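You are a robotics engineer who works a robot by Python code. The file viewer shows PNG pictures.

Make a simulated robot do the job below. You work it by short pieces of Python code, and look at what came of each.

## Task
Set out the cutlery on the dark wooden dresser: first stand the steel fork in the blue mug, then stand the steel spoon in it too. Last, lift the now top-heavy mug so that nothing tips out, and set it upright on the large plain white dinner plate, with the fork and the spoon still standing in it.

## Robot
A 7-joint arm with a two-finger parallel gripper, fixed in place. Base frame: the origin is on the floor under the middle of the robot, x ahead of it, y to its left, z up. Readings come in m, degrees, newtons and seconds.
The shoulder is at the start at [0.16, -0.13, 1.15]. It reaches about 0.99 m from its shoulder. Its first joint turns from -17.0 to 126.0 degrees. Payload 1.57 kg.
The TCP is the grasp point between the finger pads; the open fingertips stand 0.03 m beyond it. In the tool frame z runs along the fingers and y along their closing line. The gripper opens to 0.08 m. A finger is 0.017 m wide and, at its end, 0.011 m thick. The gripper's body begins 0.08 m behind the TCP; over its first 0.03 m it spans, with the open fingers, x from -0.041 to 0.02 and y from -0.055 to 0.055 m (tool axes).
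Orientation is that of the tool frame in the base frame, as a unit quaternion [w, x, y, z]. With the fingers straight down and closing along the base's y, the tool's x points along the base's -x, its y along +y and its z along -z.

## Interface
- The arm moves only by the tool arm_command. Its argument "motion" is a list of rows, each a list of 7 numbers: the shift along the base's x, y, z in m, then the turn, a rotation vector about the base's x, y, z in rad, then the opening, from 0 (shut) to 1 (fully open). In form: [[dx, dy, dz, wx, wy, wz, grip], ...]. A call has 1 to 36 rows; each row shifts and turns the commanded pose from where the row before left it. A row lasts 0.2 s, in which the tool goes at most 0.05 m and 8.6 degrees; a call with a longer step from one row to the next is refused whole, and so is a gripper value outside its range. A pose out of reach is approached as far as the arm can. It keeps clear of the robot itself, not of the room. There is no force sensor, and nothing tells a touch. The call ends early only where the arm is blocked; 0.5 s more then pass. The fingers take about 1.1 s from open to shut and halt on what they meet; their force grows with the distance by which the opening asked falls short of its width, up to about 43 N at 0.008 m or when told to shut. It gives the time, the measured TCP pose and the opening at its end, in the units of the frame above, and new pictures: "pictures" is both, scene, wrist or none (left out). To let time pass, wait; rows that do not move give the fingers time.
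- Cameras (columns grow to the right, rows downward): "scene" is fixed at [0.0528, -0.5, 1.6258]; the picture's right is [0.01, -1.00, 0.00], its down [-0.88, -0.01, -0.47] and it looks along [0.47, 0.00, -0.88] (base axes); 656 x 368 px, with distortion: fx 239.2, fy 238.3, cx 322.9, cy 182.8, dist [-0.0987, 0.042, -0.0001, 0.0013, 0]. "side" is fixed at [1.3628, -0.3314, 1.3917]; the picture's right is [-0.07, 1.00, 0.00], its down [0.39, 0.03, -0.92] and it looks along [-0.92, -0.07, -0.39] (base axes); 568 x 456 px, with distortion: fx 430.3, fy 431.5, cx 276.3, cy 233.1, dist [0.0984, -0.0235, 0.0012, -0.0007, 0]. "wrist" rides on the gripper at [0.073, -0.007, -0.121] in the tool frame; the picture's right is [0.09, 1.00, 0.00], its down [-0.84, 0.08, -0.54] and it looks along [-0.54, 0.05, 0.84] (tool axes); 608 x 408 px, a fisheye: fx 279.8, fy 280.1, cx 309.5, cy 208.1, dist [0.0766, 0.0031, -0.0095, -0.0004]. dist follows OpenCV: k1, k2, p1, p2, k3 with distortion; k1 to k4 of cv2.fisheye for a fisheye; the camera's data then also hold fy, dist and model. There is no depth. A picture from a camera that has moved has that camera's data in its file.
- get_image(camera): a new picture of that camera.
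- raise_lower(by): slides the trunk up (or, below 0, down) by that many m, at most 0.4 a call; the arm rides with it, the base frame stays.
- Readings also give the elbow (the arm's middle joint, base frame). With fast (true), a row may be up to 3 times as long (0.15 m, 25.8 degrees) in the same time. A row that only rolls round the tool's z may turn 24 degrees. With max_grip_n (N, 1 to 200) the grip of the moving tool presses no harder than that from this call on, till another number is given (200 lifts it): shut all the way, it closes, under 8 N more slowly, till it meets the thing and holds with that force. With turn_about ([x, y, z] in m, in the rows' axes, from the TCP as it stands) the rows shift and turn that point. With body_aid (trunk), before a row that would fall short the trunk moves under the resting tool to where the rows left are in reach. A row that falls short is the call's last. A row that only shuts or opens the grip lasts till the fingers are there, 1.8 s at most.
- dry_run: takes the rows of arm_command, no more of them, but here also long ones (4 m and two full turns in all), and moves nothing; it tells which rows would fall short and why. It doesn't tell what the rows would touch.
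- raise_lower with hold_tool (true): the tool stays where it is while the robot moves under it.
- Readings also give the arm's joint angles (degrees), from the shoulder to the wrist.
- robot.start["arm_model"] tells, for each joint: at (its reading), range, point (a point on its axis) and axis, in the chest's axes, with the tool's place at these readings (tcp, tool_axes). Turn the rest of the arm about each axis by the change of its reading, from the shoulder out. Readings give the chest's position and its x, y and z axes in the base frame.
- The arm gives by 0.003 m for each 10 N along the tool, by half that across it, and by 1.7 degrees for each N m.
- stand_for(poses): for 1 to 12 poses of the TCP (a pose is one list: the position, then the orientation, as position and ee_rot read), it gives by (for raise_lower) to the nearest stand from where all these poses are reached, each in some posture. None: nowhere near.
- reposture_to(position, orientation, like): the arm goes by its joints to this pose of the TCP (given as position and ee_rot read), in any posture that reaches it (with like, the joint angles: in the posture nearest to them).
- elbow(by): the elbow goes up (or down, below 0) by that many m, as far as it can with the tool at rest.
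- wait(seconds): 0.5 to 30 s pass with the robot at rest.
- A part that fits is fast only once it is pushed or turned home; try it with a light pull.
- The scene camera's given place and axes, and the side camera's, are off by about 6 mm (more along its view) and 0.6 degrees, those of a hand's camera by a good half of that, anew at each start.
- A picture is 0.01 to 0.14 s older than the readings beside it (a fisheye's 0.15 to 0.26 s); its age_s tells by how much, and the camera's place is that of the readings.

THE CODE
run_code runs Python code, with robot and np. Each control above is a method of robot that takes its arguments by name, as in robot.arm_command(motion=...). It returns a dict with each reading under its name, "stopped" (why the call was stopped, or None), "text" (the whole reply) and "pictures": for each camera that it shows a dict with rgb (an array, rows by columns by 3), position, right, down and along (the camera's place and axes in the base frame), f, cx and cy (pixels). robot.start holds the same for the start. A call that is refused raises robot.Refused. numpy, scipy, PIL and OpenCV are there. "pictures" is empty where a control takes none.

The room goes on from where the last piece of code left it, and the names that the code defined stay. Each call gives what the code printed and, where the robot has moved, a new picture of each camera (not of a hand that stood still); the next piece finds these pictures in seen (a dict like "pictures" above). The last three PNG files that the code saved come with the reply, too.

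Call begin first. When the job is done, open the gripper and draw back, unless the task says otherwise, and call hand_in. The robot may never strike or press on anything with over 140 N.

Request:
begin()

```text
The code runs in /workdir/runs/start0.
time: 0.0
position: [0.7092, -0.0359, 1.1568]
ee_rot: [0.0, 0.001, 1.0, 0.0]
width: 0.0801
joint angles: [-12.4, 26.6, -3.8, 87.7, 1.8, 65.7, 8.3]
elbow: [0.3734, -0.0854, 1.4943]
trunk travel left (down, up): [-0.725, 0.065]
chest position: [0.1607, 0.0006, 1.1491]
chest axes: [[1.0, -0.0004, -0.0006], [0.0004, 1.0, -0.0003], [0.0006, 0.0003, 1.0]]
at 0 s; pictures: scene, wrist, side
```

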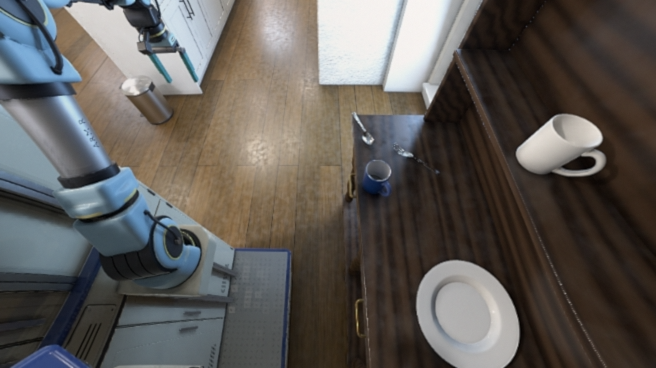

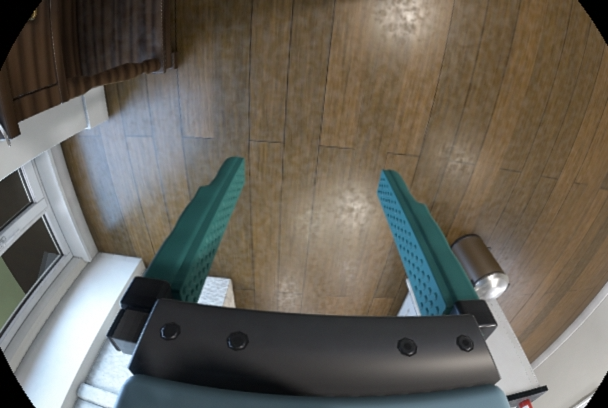

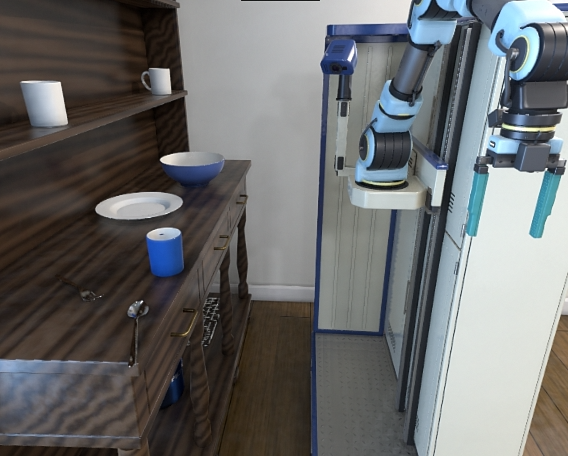

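```python
import cv2, json
from PIL import Image
s=robot.start
for k,v in s.items():
    if k!='pictures': print(k, v)
for c,p in s['pictures'].items():
    print(c,{k:(v if k!='rgb' else v.shape) for k,v in p.items()})
def crop(p,box,scale,name):
    im=Image.fromarray(p['rgb']).crop(box)
    im=im.resize((int(im.width*scale),int(im.height*scale)),Image.BICUBIC)
    im.save(name)
crop(s['pictures']['scene'],(320,90,480,220),6,'a.png')
crop(s['pictures']['side'],(30,140,260,390),4,'b.png')
```

```text
stopped None
text time: 0.0
position: [0.7092, -0.0359, 1.1568]
ee_rot: [0.0, 0.001, 1.0, 0.0]
width: 0.0801
joint angles: [-12.4, 26.6, -3.8, 87.7, 1.8, 65.7, 8.3]
elbow: [0.3734, -0.0854, 1.4943]
trunk travel left (down, up): [-0.725, 0.065]
chest position: [0.1607, 0.0006, 1.1491]
chest axes: [[1.0, -0.0004, -0.0006], [0.0004, 1.0, -0.0003], [0.0006, 0.0003, 1.0]]
time 0.0
position [0.7092, -0.0359, 1.1568]
ee_rot [0.0, 0.001, 1.0, 0.0]
width 0.0801
joint angles [-12.4, 26.6, -3.8, 87.7, 1.8, 65.7, 8.3]
elbow [0.3734, -0.0854, 1.4943]
trunk travel left (down, up) [-0.725, 0.065]
chest position [0.1607, 0.0006, 1.1491]
chest axes [[1.0, -0.0004, -0.0006], [0.0004, 1.0, -0.0003], [0.0006, 0.0003, 1.0]]
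arm_model {'at': [-12.4, 26.6, -3.76, 87.75, 1.82, 65.72, 8.32], 'range': [[-15.0, 124.0], [-18.0, 155.0], [-147.0, 147.0], [2.0, 147.0], [-164.0, 164.0], [-115.0, 115.0], [-172.0, 172.0]], 'point': [[-0.0006, -0.1303, -0.0996], [-0.0006, -0.1303, 0.0004], [0.0521, -0.1187, 0.1085], [0.2099, -0.0867, 0.3433], [0.3287, -0.0682, 0.3319], [0.5478, -0.0363, 0.2322], [0.5479, -0.0363, 0.1622]], 'axis': [[0.0006, 0.0003, -1.0], [-0.2147, 0.9767, 0.0002], [0.4368, 0.0959, 0.8945], [-0.157, 0.9872, -0.0292], [0.9023, 0.1313, -0.4107], [-0.1441, 0.9896, -0.0001], [0.0006, 0.0, -1.0]], 'slides': [False, False, False, False, False, False, False], 'tcp': [0.548, -0.0363, 0.0072], 'tool_axes': [[-1.0, 0.0006, -0.0006], [0.0006, 1.0, 0.0], [0.0006, 0.0, -1.0]]}
scene {'position': array([ 0.0528, -0.5   ,  1.6258]), 'right': array([ 0.0068, -1.    ,  0.    ]), 'down': array([-0.8819, -0.006 , -0.4715]), 'along': array([ 0.4715,  0.0032, -0.8819]), 'f': 239.2, 'cx': 322.9, 'cy': 182.8, 'fy': 238.3, 'dist': array([-0.0987,  0.042 , -0.0001,  0.0013,  0.    ]), 'model': 'radial', 'age_s': 0.036, 'rgb': (368, 656, 3)}
wrist {'position': array([ 0.6361, -0.0425,  1.2766]), 'right': array([-0.0902,  0.9959, -0.0014]), 'down': array([0.837 , 0.0766, 0.5419]), 'along': array([ 0.5398,  0.0478, -0.8404]), 'f': 279.8, 'cx': 309.5, 'cy': 208.1, 'fy': 280.1, 'dist': array([ 0.0766,  0.0031, -0.0095, -0.0004]), 'model': 'fisheye', 'age_s': 0.238, 'rgb': (408, 608, 3)}
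side {'position': array([ 1.3628, -0.3314,  1.3917]), 'right': array([-0.0724,  0.9974,  0.    ]), 'down': array([ 0.386 ,  0.028 , -0.9221]), 'along': array([-0.9197, -0.0667, -0.387 ]), 'f': 430.3, 'cx': 276.3, 'cy': 233.1, 'fy': 431.5, 'dist': array([ 0.0984, -0.0235,  0.0012, -0.0007,  0.    ]), 'model': 'radial', 'age_s': 0.034, 'rgb': (456, 568, 3)}
at 0 s; pictures: a.png, b.png
```

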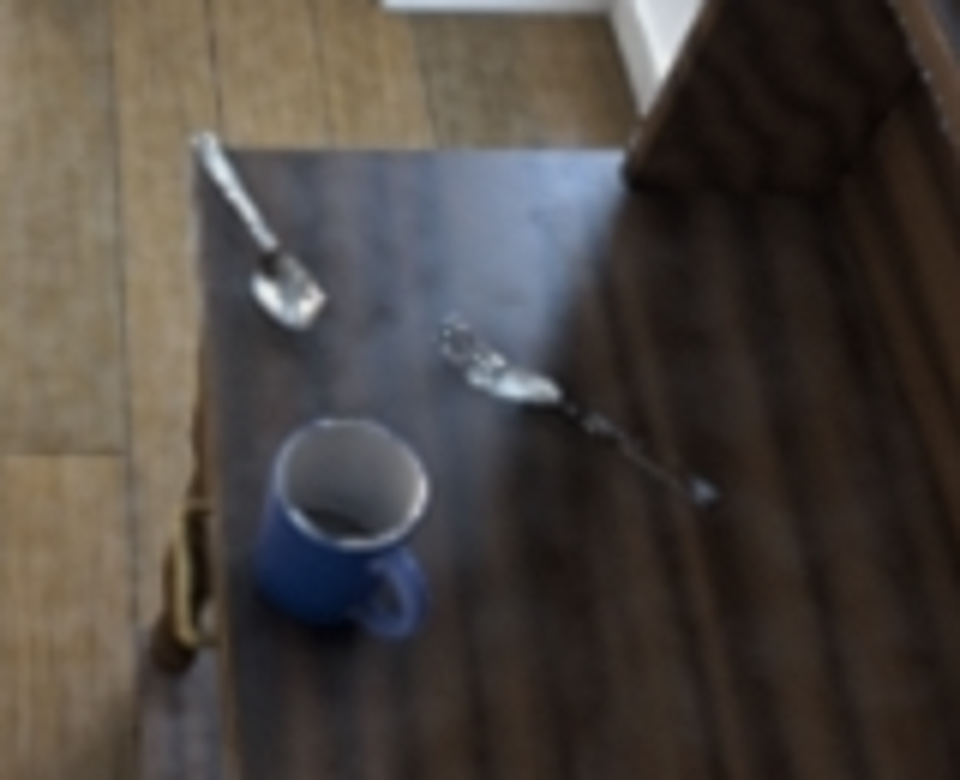

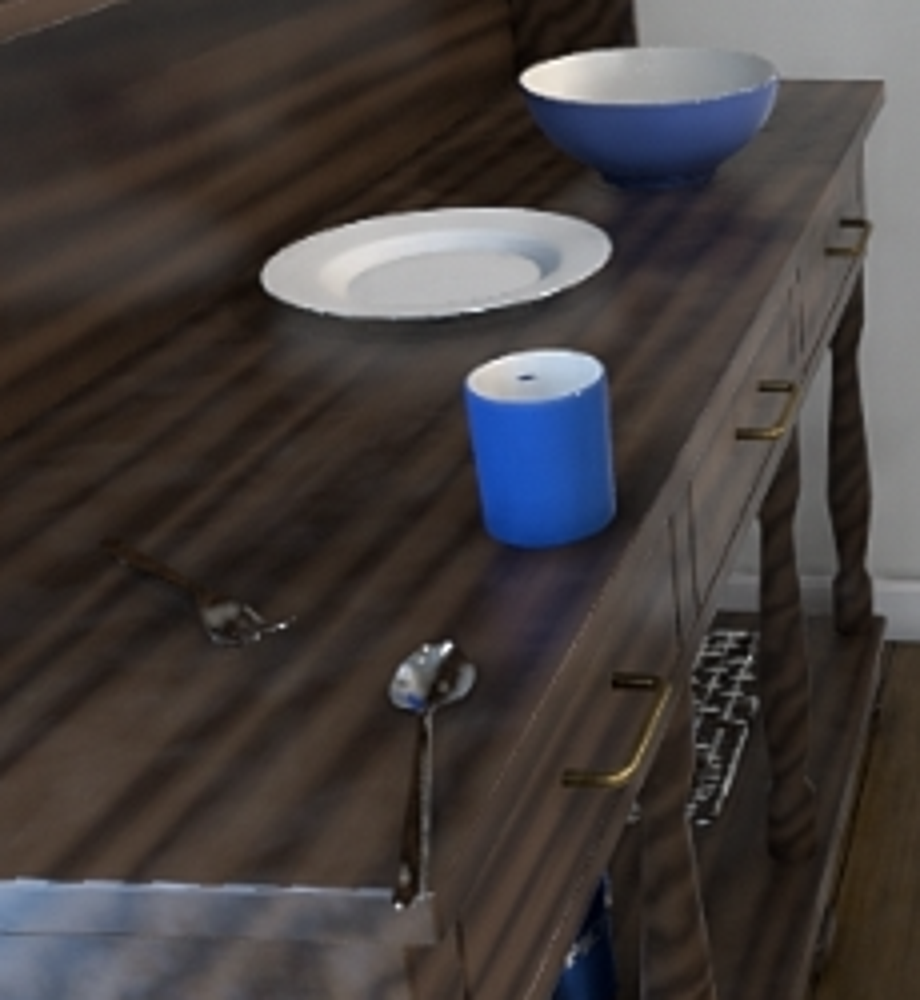

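```python
from scipy.spatial.transform import Rotation as Rot
def Kmat(p): return np.array([[p['f'],0,p['cx']],[0,p['fy'],p['cy']],[0,0,1.]])
def Rcam(p):
    M=np.array([p['right'],p['down'],p['along']],float)
    U,_,Vt=np.linalg.svd(M); return U@Vt
def ray(p,uv):
    pt=np.array([[uv]],float)
    if p['model']=='fisheye': n=cv2.fisheye.undistortPoints(pt,Kmat(p),np.array(p['dist'],float))[0,0]
    else: n=cv2.undistortPointsIter(pt,Kmat(p),np.array(p['dist'],float),None,None,(3,100,1e-9))[0,0]
    d=Rcam(p).T@np.array([n[0],n[1],1.]); return np.array(p['position'],float),d/np.linalg.norm(d)
def proj(p,X):
    X=np.atleast_2d(np.array(X,float)); c=(X-p['position'])@Rcam(p).T
    if p['model']=='fisheye':
        r=np.hypot(c[:,0],c[:,1]); th=np.arctan2(r,c[:,2]); k=p['dist']
        td=th*(1+k[0]*th**2+k[1]*th**4+k[2]*th**6+k[3]*th**8)
        return np.c_[p['f']*td*c[:,0]/np.maximum(r,1e-9)+p['cx'],p['fy']*td*c[:,1]/np.maximum(r,1e-9)+p['cy']]
    return cv2.projectPoints(c.reshape(-1,1,3),np.zeros(3),np.zeros(3),Kmat(p),np.array(p['dist'],float))[0].reshape(-1,2)
def tri(obs):
    A=np.zeros((3,3));b=np.zeros(3);rs=[ray(p,uv) for p,uv in obs]
    for o,d in rs:
        M=np.eye(3)-np.outer(d,d);A+=M;b+=M@o
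    X=np.linalg.solve(A,b)
    return X,[round(float(np.linalg.norm(np.cross(X-o,d))),4) for o,d in rs]
def onz(p,uv,z):
    o,d=ray(p,uv); return o+d*(z-o[2])/d[2]
np.set_printoptions(precision=4,suppress=True)
SC=s['pictures']['scene'];SD=s['pictures']['side']
A=lambda x,y:(320+x/6-0.5,90+y/6-0.5)
B=lambda x,y:(30+x/4-0.5,140+y/4-0.5)
for n,a,b in [('spoon end',A(203,135),B(410,905)),('spoon tip',A(305,328),B(437,642)),('spoon bowl',A(287,293),B(432,678)),('fork end',A(712,498),B(107,545)),('fork tip',A(447,330),B(270,632)),('mug top',A(352,484),B(537,375)),('corner',A(193,150),B(435,893))]:
    print(n,*tri([(SC,a),(SD,b)]))
print('plate',*tri([(SC,(468,316)),(SD,B(436,263))]))
print('white mug',*tri([(SC,(577,131)),(SD,(41,82))]))
```

```text
spoon end [ 0.7799 -0.6209  0.8948] [0.0008, 0.0008]
spoon tip [ 0.6006 -0.674   0.9111] [0.0007, 0.0007]
spoon bowl [ 0.6302 -0.6656  0.9086] [0.0007, 0.0007]
fork end [ 0.4866 -0.9124  0.8991] [0.0004, 0.0004]
fork tip [ 0.5987 -0.7623  0.9132] [0.0004, 0.0004]
mug top [ 0.4361 -0.6676  0.9936] [0.0011, 0.0011]
corner [ 0.7686 -0.6142  0.8919] [0.0002, 0.0002]
plate [ 0.0267 -0.8895  0.9163] [0.0004, 0.0004]
white mug [ 0.3266 -0.9485  1.3152] [0.0001, 0.0001]
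at 0 s; pictures: none, as the robot has not moved
```

```python
crop(SC,(328,0,656,368),3,'a.png')
crop(SD,(0,0,284,260),4,'b.png')
```

```text
at 0 s; pictures: a.png, b.png
```

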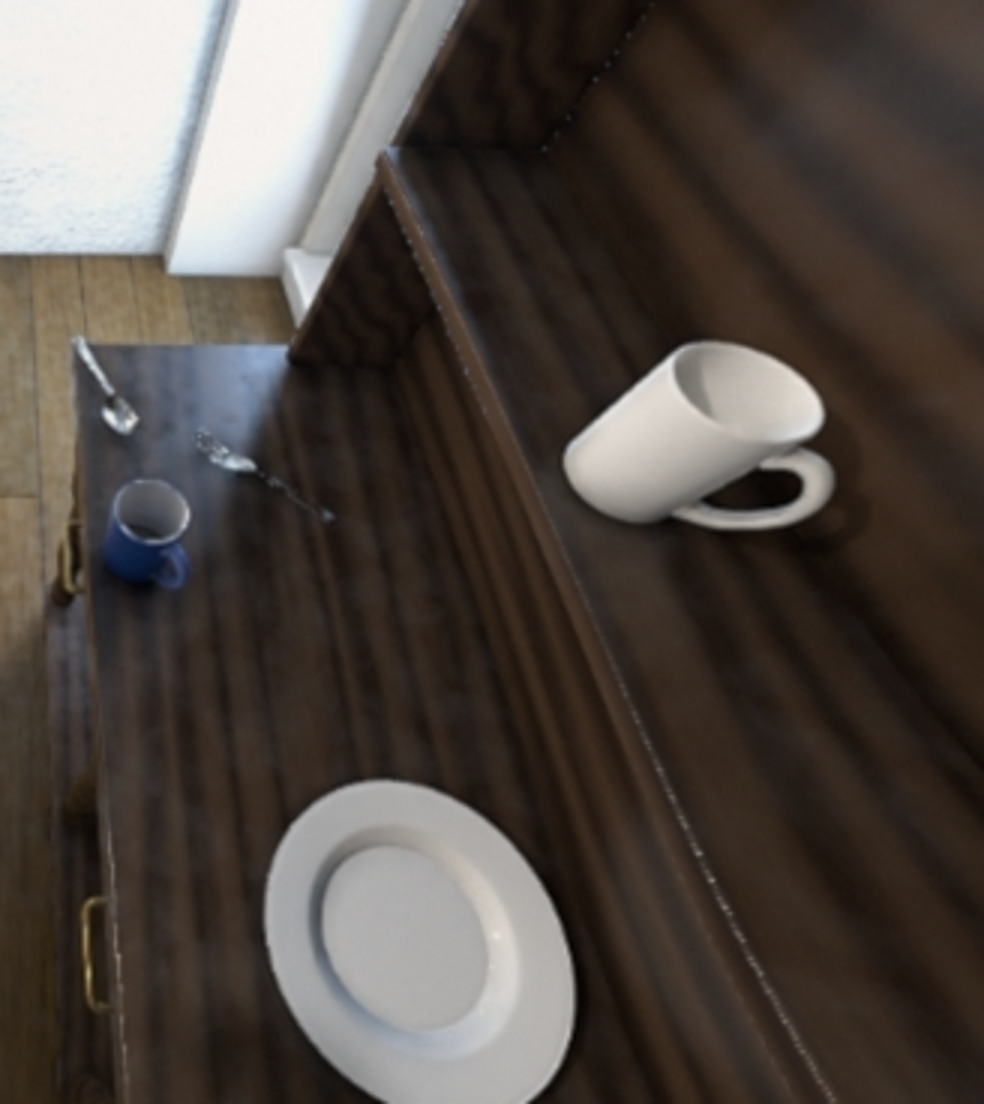

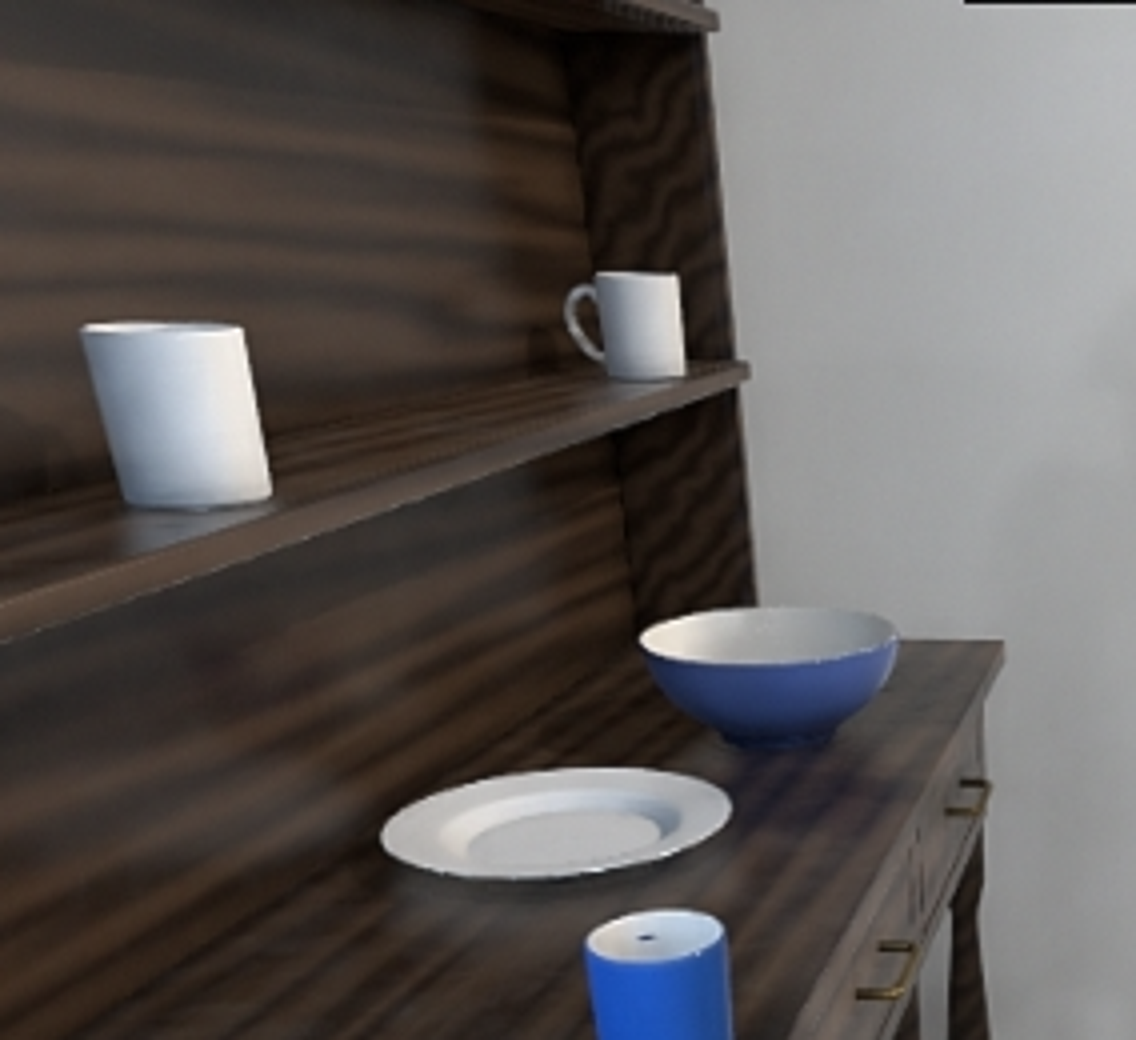

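```python
A=lambda x,y:(328+x/3-0.5,y/3-0.5)
B=lambda x,y:(x/4-0.5,y/4-0.5)
def plane(p,a,b):
    o,d1=ray(p,a);_,d2=ray(p,b);n=np.cross(d1,d2);return o,n/np.linalg.norm(n)
def hit(p,uv,pl):
    o,d=ray(p,uv);return o+d*((pl[0]-o)@pl[1])/(d@pl[1])
pl=plane(SD,B(0,605),B(748,364))
for a in [(388,160),(698,855),(833,1100)]: print('shelf',hit(SC,A(*a),pl))
for a in [(290,345),(290,360),(395,365),(75,345),(125,1100)]: print(a,onz(SC,A(*a),0.892))
print(onz(SD,B(1003,641),0.892))
print('plate')
for a in [(385,780),(266,915),(575,985),(415,1032),(375,846),(322,920),(488,960)]: print(a,onz(SC,A(*a),0.912),onz(SC,A(*a),0.897))
print('mug')
for a in [(143,480),(112,510),(190,515),(157,545)]: print(a,onz(SC,A(*a),0.9936))
for a in [(585,945),(725,928),(660,911),(655,962)]: print(a,onz(SD,B(*a),0.9936))
print('bowl',onz(SD,B(775,735),0.892))
```

```text
shelf [ 0.7069 -0.8868  1.2167]
shelf [ 0.0828 -0.8902  1.2177]
shelf [-0.017  -0.893   1.2172]
(290, 345) [ 0.7761 -0.9222  0.892 ]
(290, 360) [ 0.7476 -0.9162  0.892 ]
(395, 365) [ 0.7432 -1.0663  0.892 ]
(75, 345) [ 0.7687 -0.6179  0.892 ]
(125, 1100) [-0.0866 -0.6184  0.892 ]
[-0.7619 -0.6166  0.892 ]
plate
(385, 780) [ 0.1775 -0.894   0.912 ] [ 0.1801 -0.9023  0.897 ]
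(266, 915) [ 0.0577 -0.7544  0.912 ] [ 0.0578 -0.7598  0.897 ]
(575, 985) [-0.0021 -1.0225  0.912 ] [-0.0032 -1.0335  0.897 ]
(415, 1032) [-0.0366 -0.8699  0.912 ] [-0.0385 -0.8777  0.897 ]
(375, 846) [ 0.1158 -0.8696  0.912 ] [ 0.1171 -0.8773  0.897 ]
(322, 920) [ 0.0525 -0.8056  0.912 ] [ 0.0525 -0.812   0.897 ]
(488, 960) [ 0.0174 -0.951   0.912 ] [ 0.0166 -0.9605  0.897 ]
mug
(143, 480) [ 0.4762 -0.6632  0.9936]
(112, 510) [ 0.4386 -0.6273  0.9936]
(190, 515) [ 0.4333 -0.708   0.9936]
(157, 545) [ 0.3976 -0.6697  0.9936]
(585, 945) [ 0.4544 -0.703   0.9936]
(725, 928) [ 0.4233 -0.6295  0.9936]
(660, 911) [ 0.3995 -0.6763  0.9936]
(655, 962) [ 0.4758 -0.655   0.9936]
bowl [-0.3273 -0.7965  0.892 ]
at 0 s; pictures: none, as the robot has not moved
```

```python
def q2R(q): return Rot.from_quat([q[1],q[2],q[3],q[0]]).as_matrix()
def R2q(R):
    q=Rot.from_matrix(R).as_quat(); return [float(q[3]),float(q[0]),float(q[1]),float(q[2])]
def frame(z,x):
    z=np.array(z,float);z/=np.linalg.norm(z);x=np.array(x,float);x=x-z*(x@z);x/=np.linalg.norm(x)
    return np.c_[x,np.cross(z,x),z]
ST={'r':s,'g':1.0}
def cur():
    r=ST['r'];return np.array(r['position']),q2R(r['ee_rot'])
def rows_to(P,R,g=None,step=0.035,ang=6.5,start=None,ease=True):
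    p0,R0=start or cur(); g=ST['g'] if g is None else g
    dp=np.array(P)-p0; w=Rot.from_matrix(R@R0.T).as_rotvec()
    n=max(1,int(np.ceil(max(np.linalg.norm(dp)/step,np.degrees(np.linalg.norm(w))/ang))))
    f=np.ones(n)
    if ease and n>=3: f=np.r_[0.35,0.7,np.ones(n-2),0.7,0.35]
    f=f/f.sum()
    return [[*map(float,dp*k),*map(float,w*k),float(g)] for k in f]
def show(r):
    print('t',r['time'],'pos',r['position'],'w',r['width'],'q',r['joint angles'],'elbow',r['elbow'],'chestz',r['chest position'][2],'stopped',r['stopped'])
def run(rows,**kw):
    for i in range(0,len(rows),36):
        r=robot.arm_command(motion=rows[i:i+36],**kw);ST['r']=r;ST['g']=rows[min(i+35,len(rows)-1)][6]
        if r['stopped']: print(r['text']);break
    show(r);return r
def go(P,R=None,g=None,step=0.035,ang=6.5,**kw):
    R=cur()[1] if R is None else R
    r=run(rows_to(P,R,g,step,ang),**kw)
    p,Rc=cur();print('   err',np.array(P)-p,np.degrees(Rot.from_matrix(R@Rc.T).as_rotvec()).round(2));return r
def dry(P,R,start=None):
    print(robot.dry_run(motion=rows_to(P,R,step=0.05,ang=8.5,start=start,ease=False))['text'])
AM=s['arm_model']
def fk(q,chest=None):
    chest=np.array(ST['r']['chest position']) if chest is None else np.array(chest)
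    T=np.eye(4);pts=[];axs=[]
    for i in range(7):
        a=np.array(AM['axis'][i]);a=a/np.linalg.norm(a);p=np.array(AM['point'][i])
        pts.append(T[:3,:3]@p+T[:3,3]+chest);axs.append(T[:3,:3]@a)
        Ri=Rot.from_rotvec(a*np.radians(q[i]-AM['at'][i])).as_matrix()
        Ti=np.eye(4);Ti[:3,:3]=Ri;Ti[:3,3]=p-Ri@p;T=T@Ti
    return T[:3,:3]@np.array(AM['tcp'])+T[:3,3]+chest,T[:3,:3]@np.array(AM['tool_axes']).T,np.array(pts),np.array(axs)
P,R,pts,axs=fk(s['joint angles']);print(P,R,pts)
print(proj(SD,pts))
crop(SD,(400,0,568,250),4,'a.png')
Rv=frame([0,0,-1],[-0.5,0.87,0])
dry([0.52,-0.60,1.13],Rv)
```

```text
[ 0.7091 -0.036   1.1566] [[-1.      0.0007  0.0019]
 [ 0.0007  1.     -0.0004]
 [-0.0019 -0.0004 -1.    ]] [[ 0.1601 -0.1297  1.0495]
 [ 0.1601 -0.1297  1.1495]
 [ 0.2128 -0.1181  1.2576]
 [ 0.3706 -0.0861  1.4924]
 [ 0.4894 -0.0677  1.4811]
 [ 0.7086 -0.0359  1.3816]
 [ 0.7088 -0.036   1.3116]]
[[378.1259 182.4492]
 [381.7078 146.8499]
 [394.115  107.6858]
 [440.8321 -11.3862]
 [470.6541 -13.08  ]
 [537.8464  53.1135]
 [524.3307 109.3859]]
every row is in reach
at 0 s; pictures: scene, wrist, side, a.png
```

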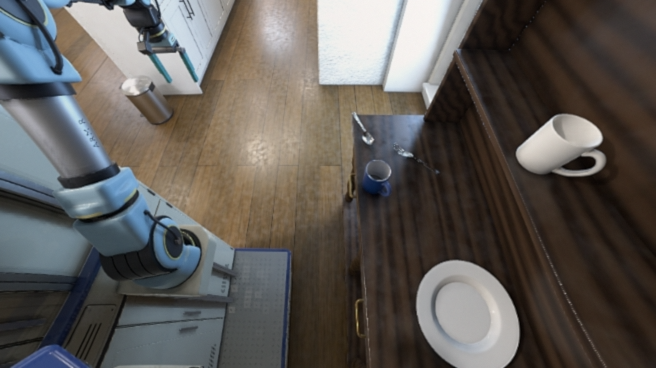

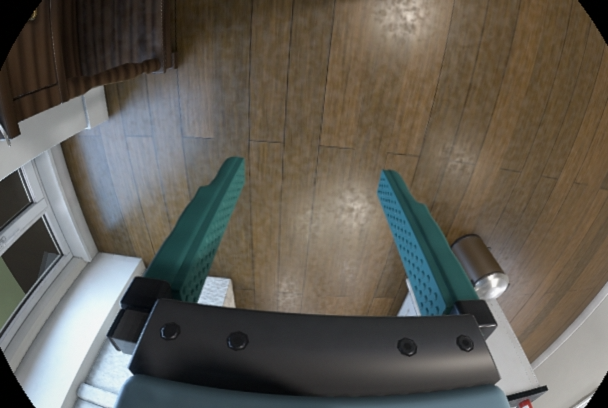

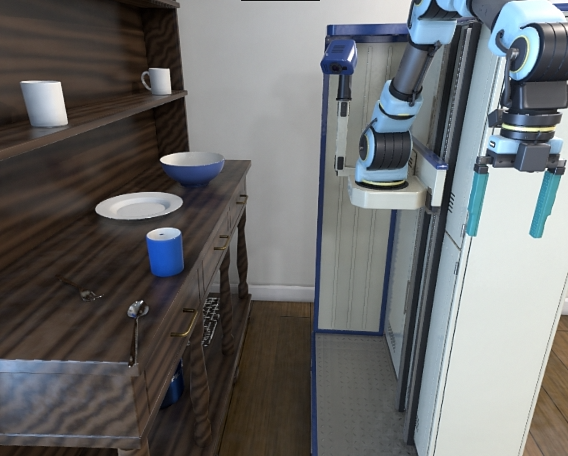

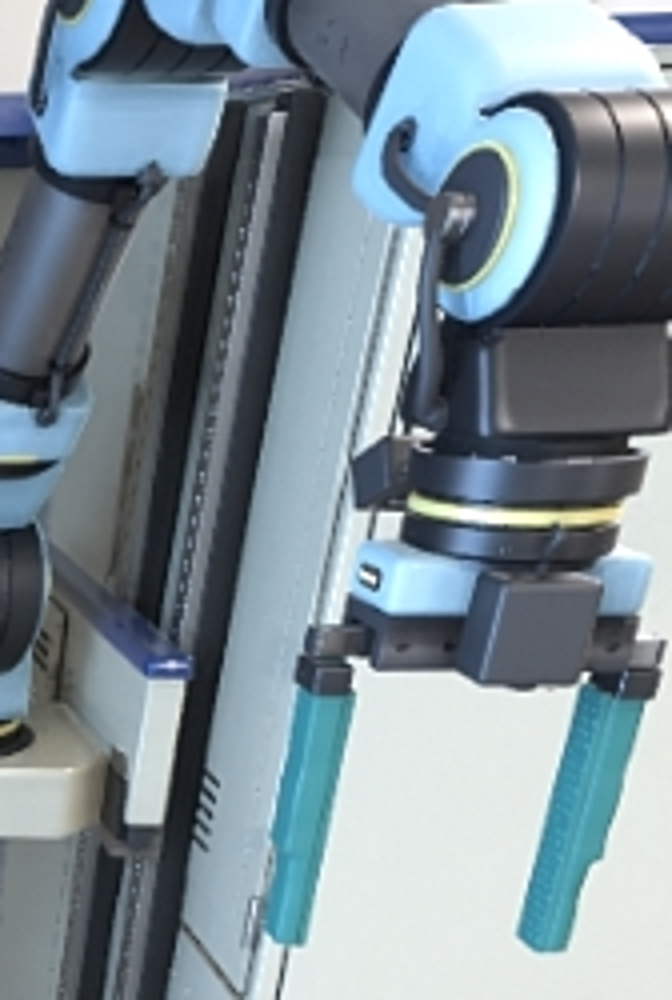

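```python
r=go([0.52,-0.60,1.13],Rv)
```

```text
t 5.2 pos [0.5185, -0.5991, 1.1294] w 0.0801 q [41.0, 33.6, -18.0, 81.9, 10.6, 66.3, -0.5] elbow [0.345, -0.3061, 1.4674] chestz 1.1495 stopped None
   err [ 0.0015 -0.0009  0.0006] [-0.02 -0.26 -0.11]
at 5 s; pictures: scene, wrist, side
```

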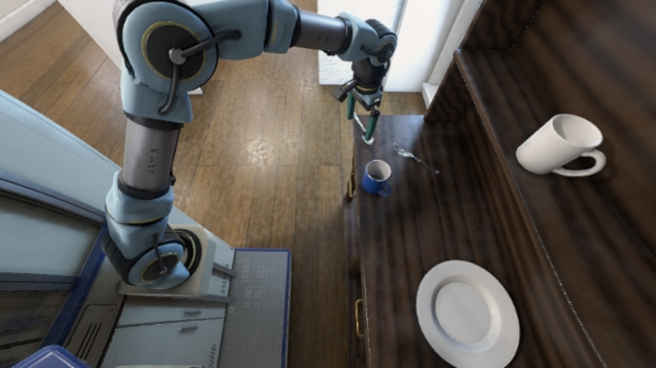

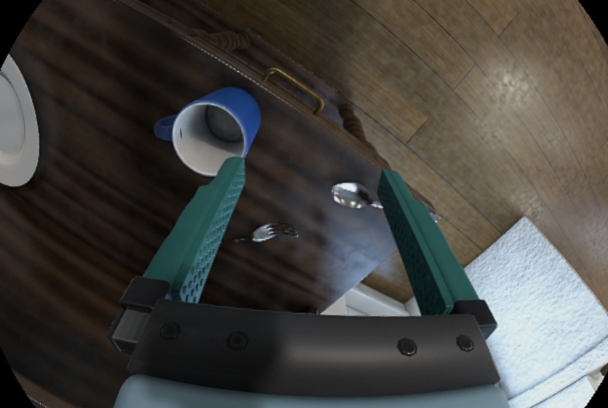

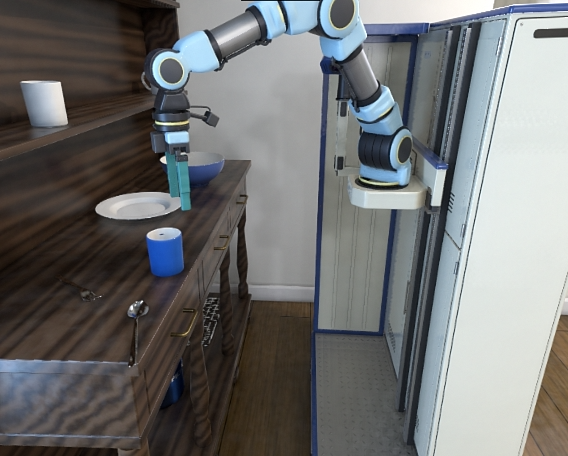

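```python
V=[dict(seen)]
W0=seen['wrist']
r=go([0.465,-0.725,1.07],frame([0,0,-1],[-0.5,0.87,0]),pictures='both')
W1=robot.get_image(camera='wrist')['pictures']['wrist']
crop(W1,(150,0,470,260),3.5,'a.png')
crop(W0,(140,70,460,260),3.5,'b.png')
```

```text
t 7.1 pos [0.4658, -0.7259, 1.0717] w 0.0801 q [54.6, 48.4, -16.3, 64.4, 13.4, 69.2, -10.6] elbow [0.3418, -0.4028, 1.389] chestz 1.1495 stopped None
   err [-0.0008  0.0009 -0.0017] [-0.3   0.17 -0.21]
at 7 s; pictures: scene, wrist, side, a.png, b.png
```

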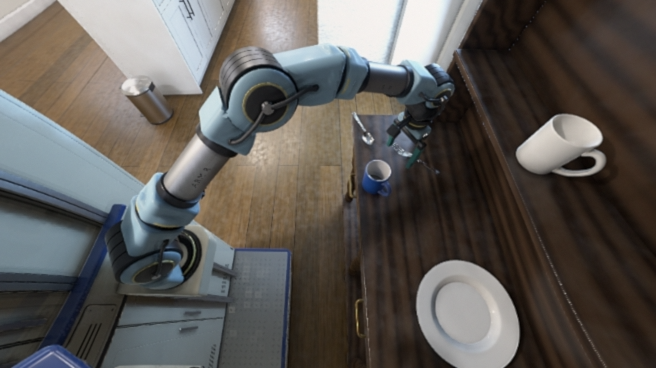

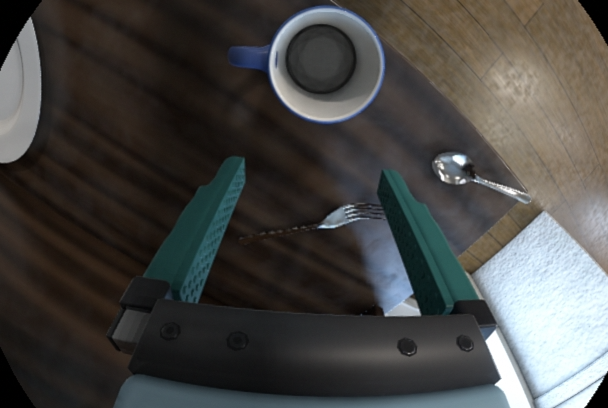

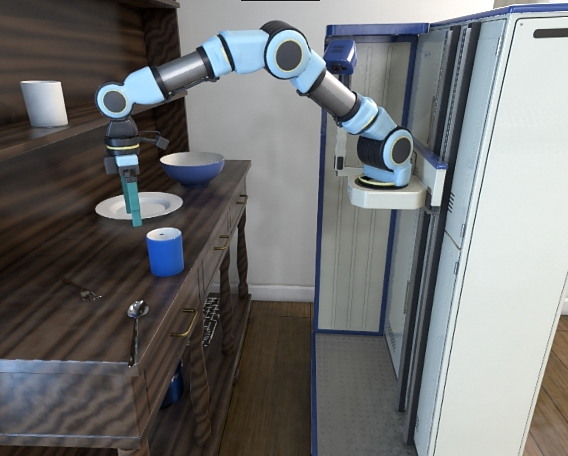

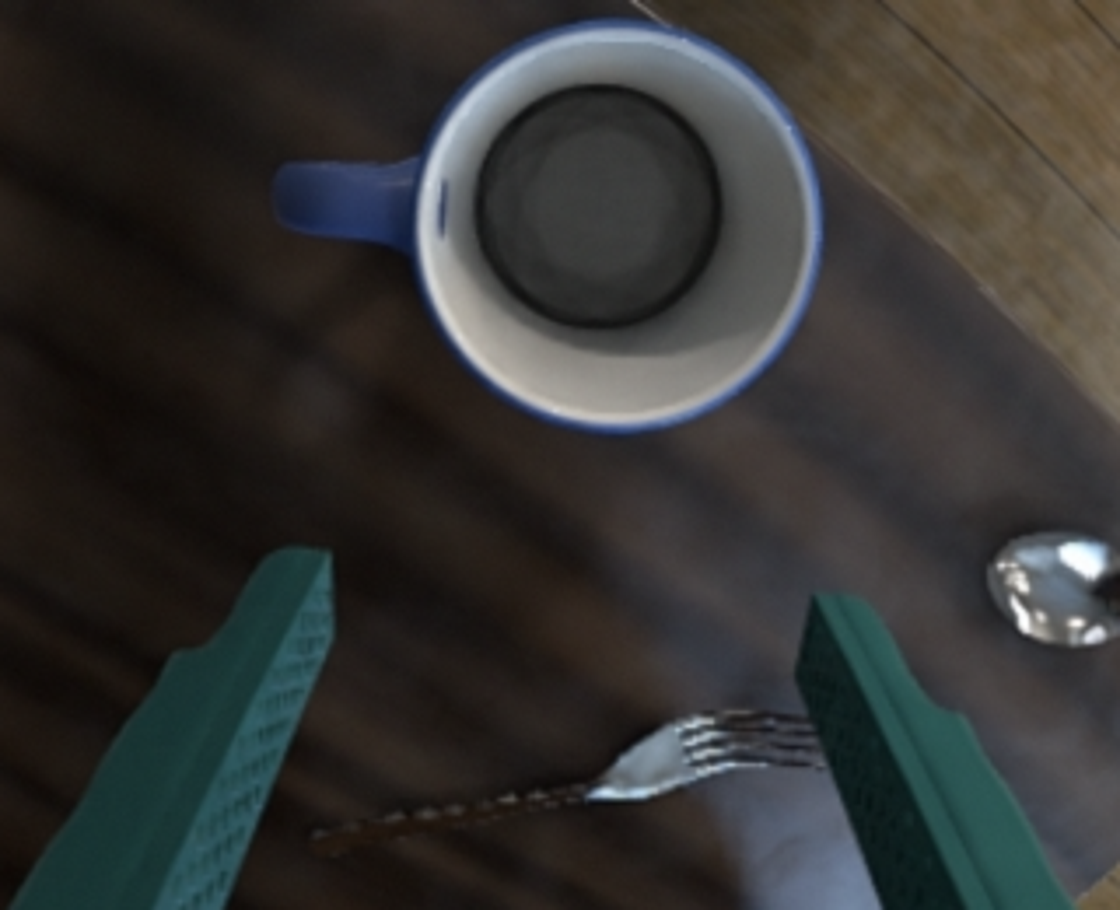

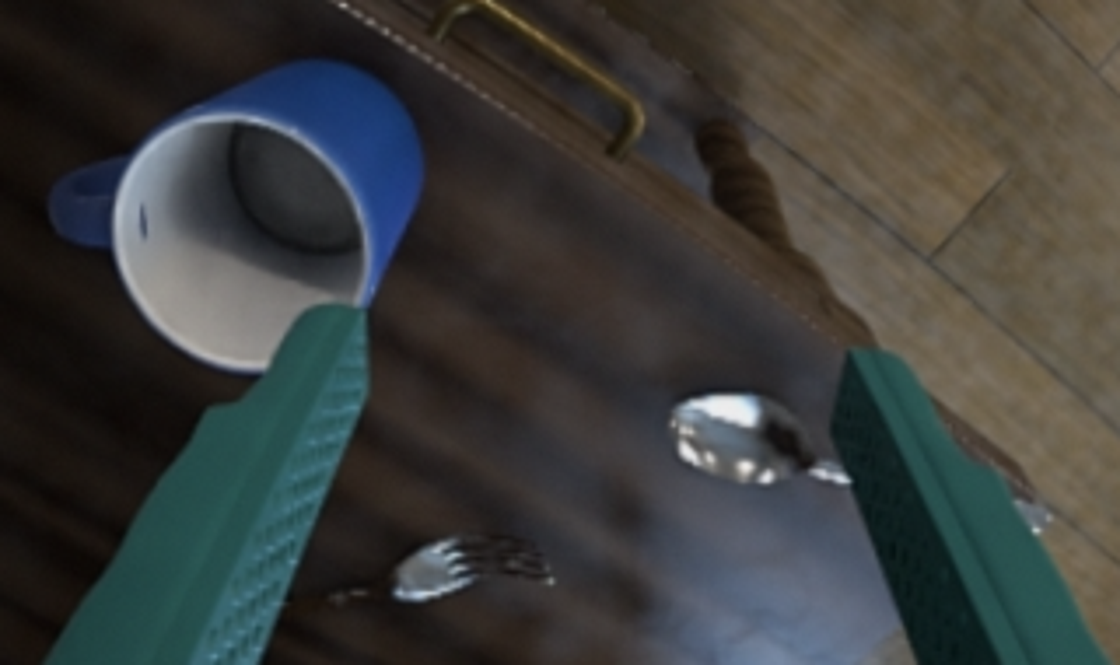

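```python
def circ(P):
    P=np.array(P)[:,:2];M=np.c_[2*P,np.ones(len(P))];c=np.linalg.lstsq(M,(P**2).sum(1),rcond=None)[0]
    r=np.sqrt(c[2]+c[0]**2+c[1]**2);return c[:2],r,np.std(np.linalg.norm(P-c[:2],axis=1))
a=lambda x,y:(150+x/3.5-0.5,y/3.5-0.5)
b=lambda x,y:(140+x/3.5-0.5,70+y/3.5-0.5)
rim1=[a(*t) for t in [(615,17),(822,222),(612,435),(413,230),(765,80),(762,375),(470,372),(475,78)]]
rim0=[b(*t) for t in [(222,110),(112,225),(250,374),(373,260),(330,150),(150,320),(140,145)]]
fl1=[a(*t) for t in [(597,84),(722,205),(598,330),(474,207)]]
fl0=[b(*t) for t in [(229,160),(320,254),(255,220),(360,248)]]
for z in [0.98,0.985,0.99,0.995,1.0]:
    print(z,circ([onz(W1,u,z) for u in rim1]),circ([onz(W0,u,z) for u in rim0]))
for z in [0.89,0.895,0.9,0.905]:
    print(z,circ([onz(W1,u,z) for u in fl1]),circ([onz(W0,u,z) for u in fl0]))
print('mark',*tri([(W1,a(443,208)),(W0,b(143,222))]),*tri([(W1,a(443,208)),(W0,b(143,222)),(SD,B(647,937))]))
print('handle',[onz(W1,a(*t),0.96) for t in [(273,195),(300,161),(300,232)]])
print('fork neck',*tri([(W1,a(590,793)),(W0,b(392,590))]))
print('spoon tip',*tri([(W1,a(988,580)),(W0,b(670,425))]))
print('fork end',onz(W1,a(310,843),0.897))
P,R=cur()
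for sg in (-1,1):
    for x in (0.0085,-0.0085):
        print(sg,x,(proj(W1,P+R@np.array([x,sg*0.04,0.03]))-np.array([150-0.5,-0.5]))*3.5)
```

```text
0.98 (array([ 0.4425, -0.6696]), np.float64(0.04277977760858689), np.float64(0.0004350979483471303)) (array([ 0.4421, -0.6745]), np.float64(0.04163060590391706), np.float64(0.0005445067046752495))
0.985 (array([ 0.442 , -0.6694]), np.float64(0.04176699878262801), np.float64(0.0004247973340396516)) (array([ 0.4427, -0.672 ]), np.float64(0.04086449243494744), np.float64(0.0005344863383764902))
0.99 (array([ 0.4416, -0.6693]), np.float64(0.04075421995666175), np.float64(0.00041449671973220914)) (array([ 0.4434, -0.6696]), np.float64(0.04009837896597708), np.float64(0.000524465972077697))
0.995 (array([ 0.4411, -0.6692]), np.float64(0.039741441130709196), np.float64(0.00040419610542474235)) (array([ 0.444 , -0.6671]), np.float64(0.039332265497005234), np.float64(0.0005144456057789256))
1.0 (array([ 0.4406, -0.6691]), np.float64(0.0387286623047449), np.float64(0.0003938954911172964)) (array([ 0.4446, -0.6646]), np.float64(0.03856615202803397), np.float64(0.00050442523948015))
0.89 (array([ 0.4419, -0.6694]), np.float64(0.03587342978808155), np.float64(4.529072280276673e-05)) (array([ 0.4427, -0.6711]), np.float64(0.03664870863873111), np.float64(0.00015456939637334643))
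0.895 (array([ 0.4416, -0.6693]), np.float64(0.035277921325459136), np.float64(4.453888477482993e-05)) (array([ 0.4431, -0.6693]), np.float64(0.036142091156859485), np.float64(0.00015243268920754757))
0.9 (array([ 0.4412, -0.6693]), np.float64(0.034682412862844486), np.float64(4.378704674691322e-05)) (array([ 0.4436, -0.6675]), np.float64(0.03563547367498606), np.float64(0.00015029598204176483))
0.905 (array([ 0.4409, -0.6692]), np.float64(0.034086904400224174), np.float64(4.3035208718981453e-05)) (array([ 0.4441, -0.6657]), np.float64(0.03512885619311313), np.float64(0.0001481592748760082))
mark [ 0.4103 -0.6866  0.9745] [0.0007, 0.0007] [ 0.4108 -0.684   0.9805] [0.0019, 0.0015, 0.0019]
handle [array([ 0.3747, -0.7059,  0.96  ]), array([ 0.3761, -0.6962,  0.96  ]), array([ 0.3844, -0.7098,  0.96  ])]
fork neck [ 0.5697 -0.8473  0.8736] [0.0001, 0.0001]
spoon tip [ 0.6155 -0.6824  0.9002] [0.0006, 0.0006]
fork end [ 0.4836 -0.9169  0.897 ]
-1 0.0085 [[320.8394 562.5357]]
-1 -0.0085 [[323.4247 651.9013]]
1 0.0085 [[793.3682 602.1544]]
1 -0.0085 [[773.6049 687.7999]]
at 7 s; pictures: none, as the robot has not moved
```

```python
def hv(h): return np.array([np.cos(np.radians(h)),np.sin(np.radians(h)),0.])
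def tool(h,t):
    # tool x toward heading h; body leaned by t degrees toward heading h
    t=np.radians(t);Z=np.array([0,0,1.]);return frame(-np.cos(t)*Z-np.sin(t)*hv(h),np.cos(t)*hv(h)-np.sin(t)*Z)
VW=[]
def snap():
    robot.wait(seconds=0.5)
    r=robot.get_image(camera='wrist');p=r['pictures']['wrist']
    if 'position' in r: ST['r']=r
    P,R=cur();p=dict(p);p['P']=P;p['R']=R;p['w']=ST['r']['width'];VW.append(p);return p
snap()
print(robot.get_image(camera='wrist').keys())
go([0.55,-0.70,1.07],tool(120,0));snap()
go([0.63,-0.66,1.04],tool(150,0));snap()
go([0.67,-0.63,1.00],tool(190,5));snap()
Image.fromarray(np.vstack([np.hstack([VW[0]['rgb'],VW[1]['rgb']]),np.hstack([VW[2]['rgb'],VW[3]['rgb']])])).save('a.png')
```

```text
dict_keys(['stopped', 'text', 'taken', 'pictures'])
t 9.6 pos [0.5485, -0.7008, 1.0703] w 0.0801 q [48.5, 51.9, -15.9, 57.6, 13.2, 71.7, -2.2] elbow [0.3783, -0.394, 1.3651] chestz 1.1495 stopped None
   err [ 0.0015  0.0008 -0.0003] [0.21 0.14 0.41]
t 11.8 pos [0.6303, -0.6603, 1.0374] w 0.0801 q [44.6, 56.7, -9.1, 52.0, 7.9, 71.9, -22.4] elbow [0.4103, -0.3861, 1.3399] chestz 1.1494 stopped None
   err [-0.0003  0.0003  0.0026] [ 0.05 -0.25 -0.45]
t 14.4 pos [0.6716, -0.6288, 0.9997] w 0.0801 q [45.6, 57.5, -0.2, 56.7, 4.9, 63.1, -57.7] elbow [0.4103, -0.3869, 1.3357] chestz 1.1505 stopped None
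   err [-0.0016 -0.0012  0.0003] [-0.27  0.04  0.22]
at 15 s; pictures: scene, wrist, side, a.png
```

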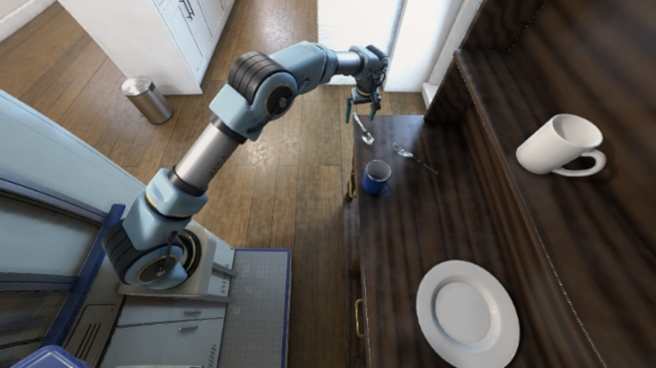

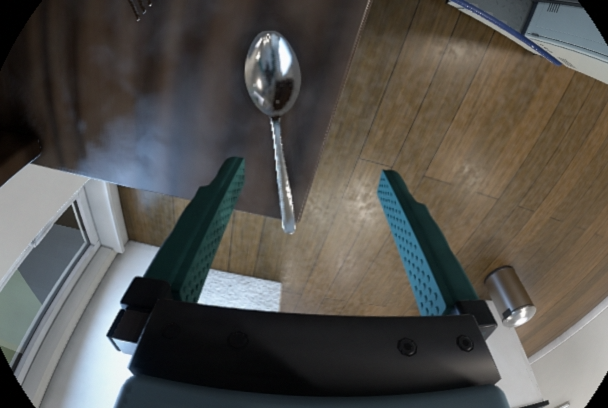

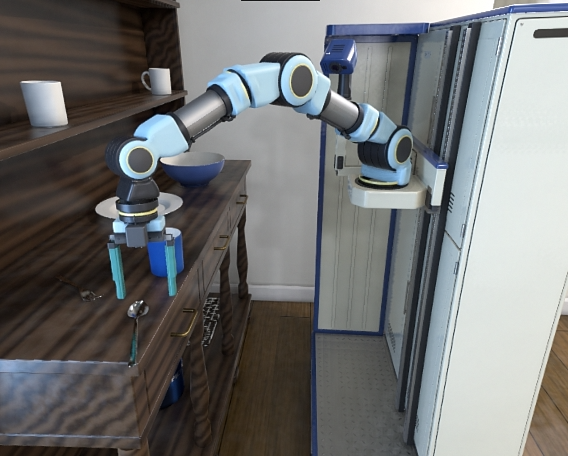

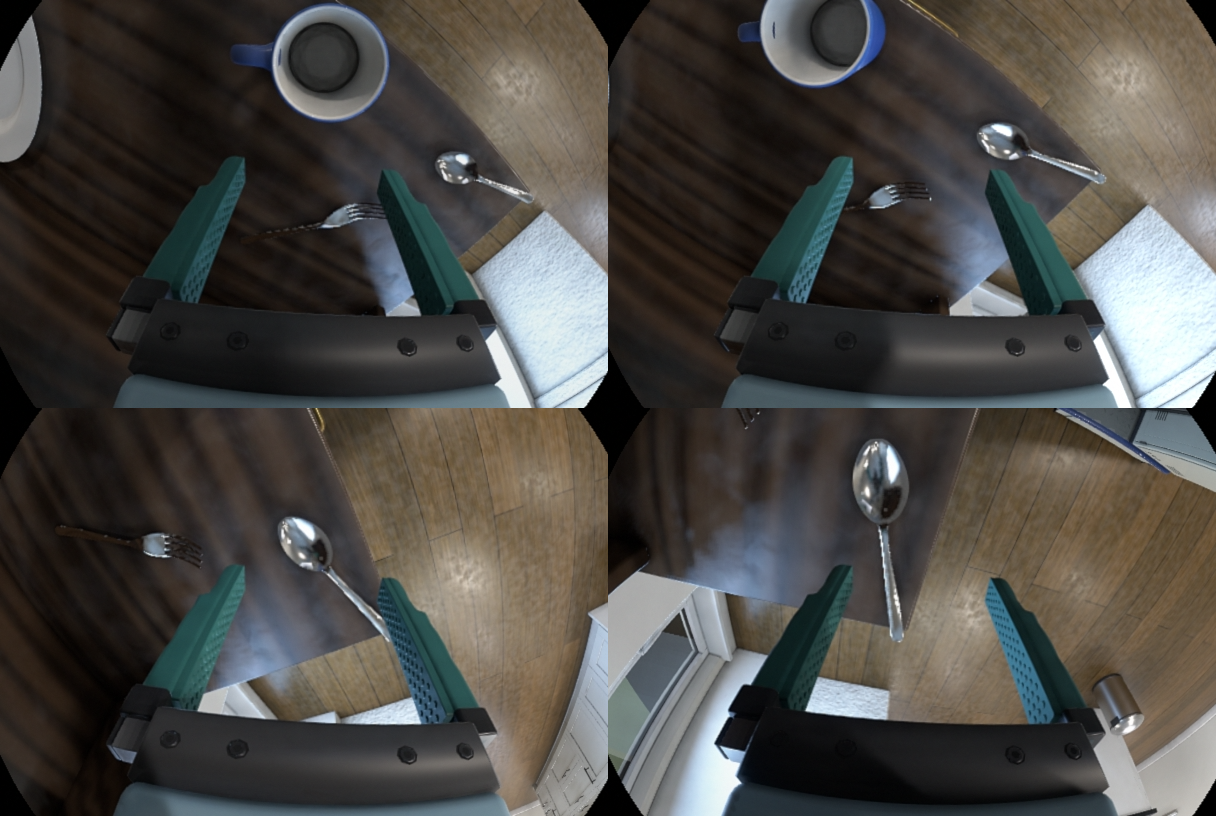

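```python
p0=s['pictures']['wrist'];Rt0=q2R(s['ee_rot']);Pt0=np.array(s['position'])
CT=Rt0.T@(p0['position']-Pt0); CR=Rt0.T@Rcam(p0).T   # camera in tool
print(CT,CR)
def toolpose(p):
    R=Rcam(p).T@CR.T; return np.array(p['position'])-R@CT,R
for p in VW:
    P,R=toolpose(p);print(P-p['P']);p['P'],p['R']=P,R
def settle(t=0.5):
    ST['r']=robot.wait(seconds=t);return ST['r']
def snap():
    settle()
    p=dict(robot.get_image(camera='wrist')['pictures']['wrist'])
    p['P'],p['R']=toolpose(p);p['w']=ST['r']['width'];VW.append(p);return p
settle()
go([0.60,-0.70,1.05],tool(130,20));snap()
go([0.55,-0.80,1.00],tool(120,35));snap()
go([0.56,-0.80,1.00],tool(85,35));snap()
go([0.56,-0.81,0.98],tool(53,40));snap()
Image.fromarray(np.vstack([np.hstack([VW[4]['rgb'],VW[5]['rgb']]),np.hstack([VW[6]['rgb'],VW[7]['rgb']])])).save('a.png')
```

```text
[ 0.0731 -0.0067 -0.1198] [[ 0.0922 -0.8368 -0.5397]
 [ 0.9957  0.0783  0.0488]
 [ 0.0014 -0.5419  0.8404]]
[0.     0.0001 0.0003]
[ 0.0012  0.0007 -0.    ]
[-0.001   0.0004  0.0021]
[-0.0022  0.0003  0.0012]
t 18.4 pos [0.5982, -0.7024, 1.0496] w 0.0801 q [44.7, 46.0, -13.9, 74.7, 16.8, 41.0, -13.8] elbow [0.3785, -0.3605, 1.4058] chestz 1.1505 stopped None
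   err [0.0018 0.0024 0.0004] [ 0.06 -0.09 -0.13]
t 20.5 pos [0.551, -0.7988, 1.0025] w 0.0801 q [53.4, 51.6, -10.6, 76.4, 22.1, 18.1, -16.1] elbow [0.3564, -0.4064, 1.3703] chestz 1.1505 stopped None
   err [-0.001  -0.0012 -0.0025] [0.2  0.29 0.19]
t 23.0 pos [0.5599, -0.8006, 0.9978] w 0.0801 q [30.8, 64.5, -46.8, 66.1, 27.4, 34.8, 30.0] elbow [0.4673, -0.3437, 1.3014] chestz 1.1492 stopped None
   err [0.0001 0.0006 0.0022] [-0.08 -0.08  0.12]
t 25.1 pos [0.561, -0.8102, 0.9798] w 0.0801 q [33.6, 81.5, -62.9, 37.4, 24.9, 64.1, 72.3] elbow [0.473, -0.3814, 1.1915] chestz 1.1491 stopped None
   err [-0.001   0.0002  0.0002] [0.01 0.18 0.14]
at 26 s; pictures: scene, wrist, side, a.png
```

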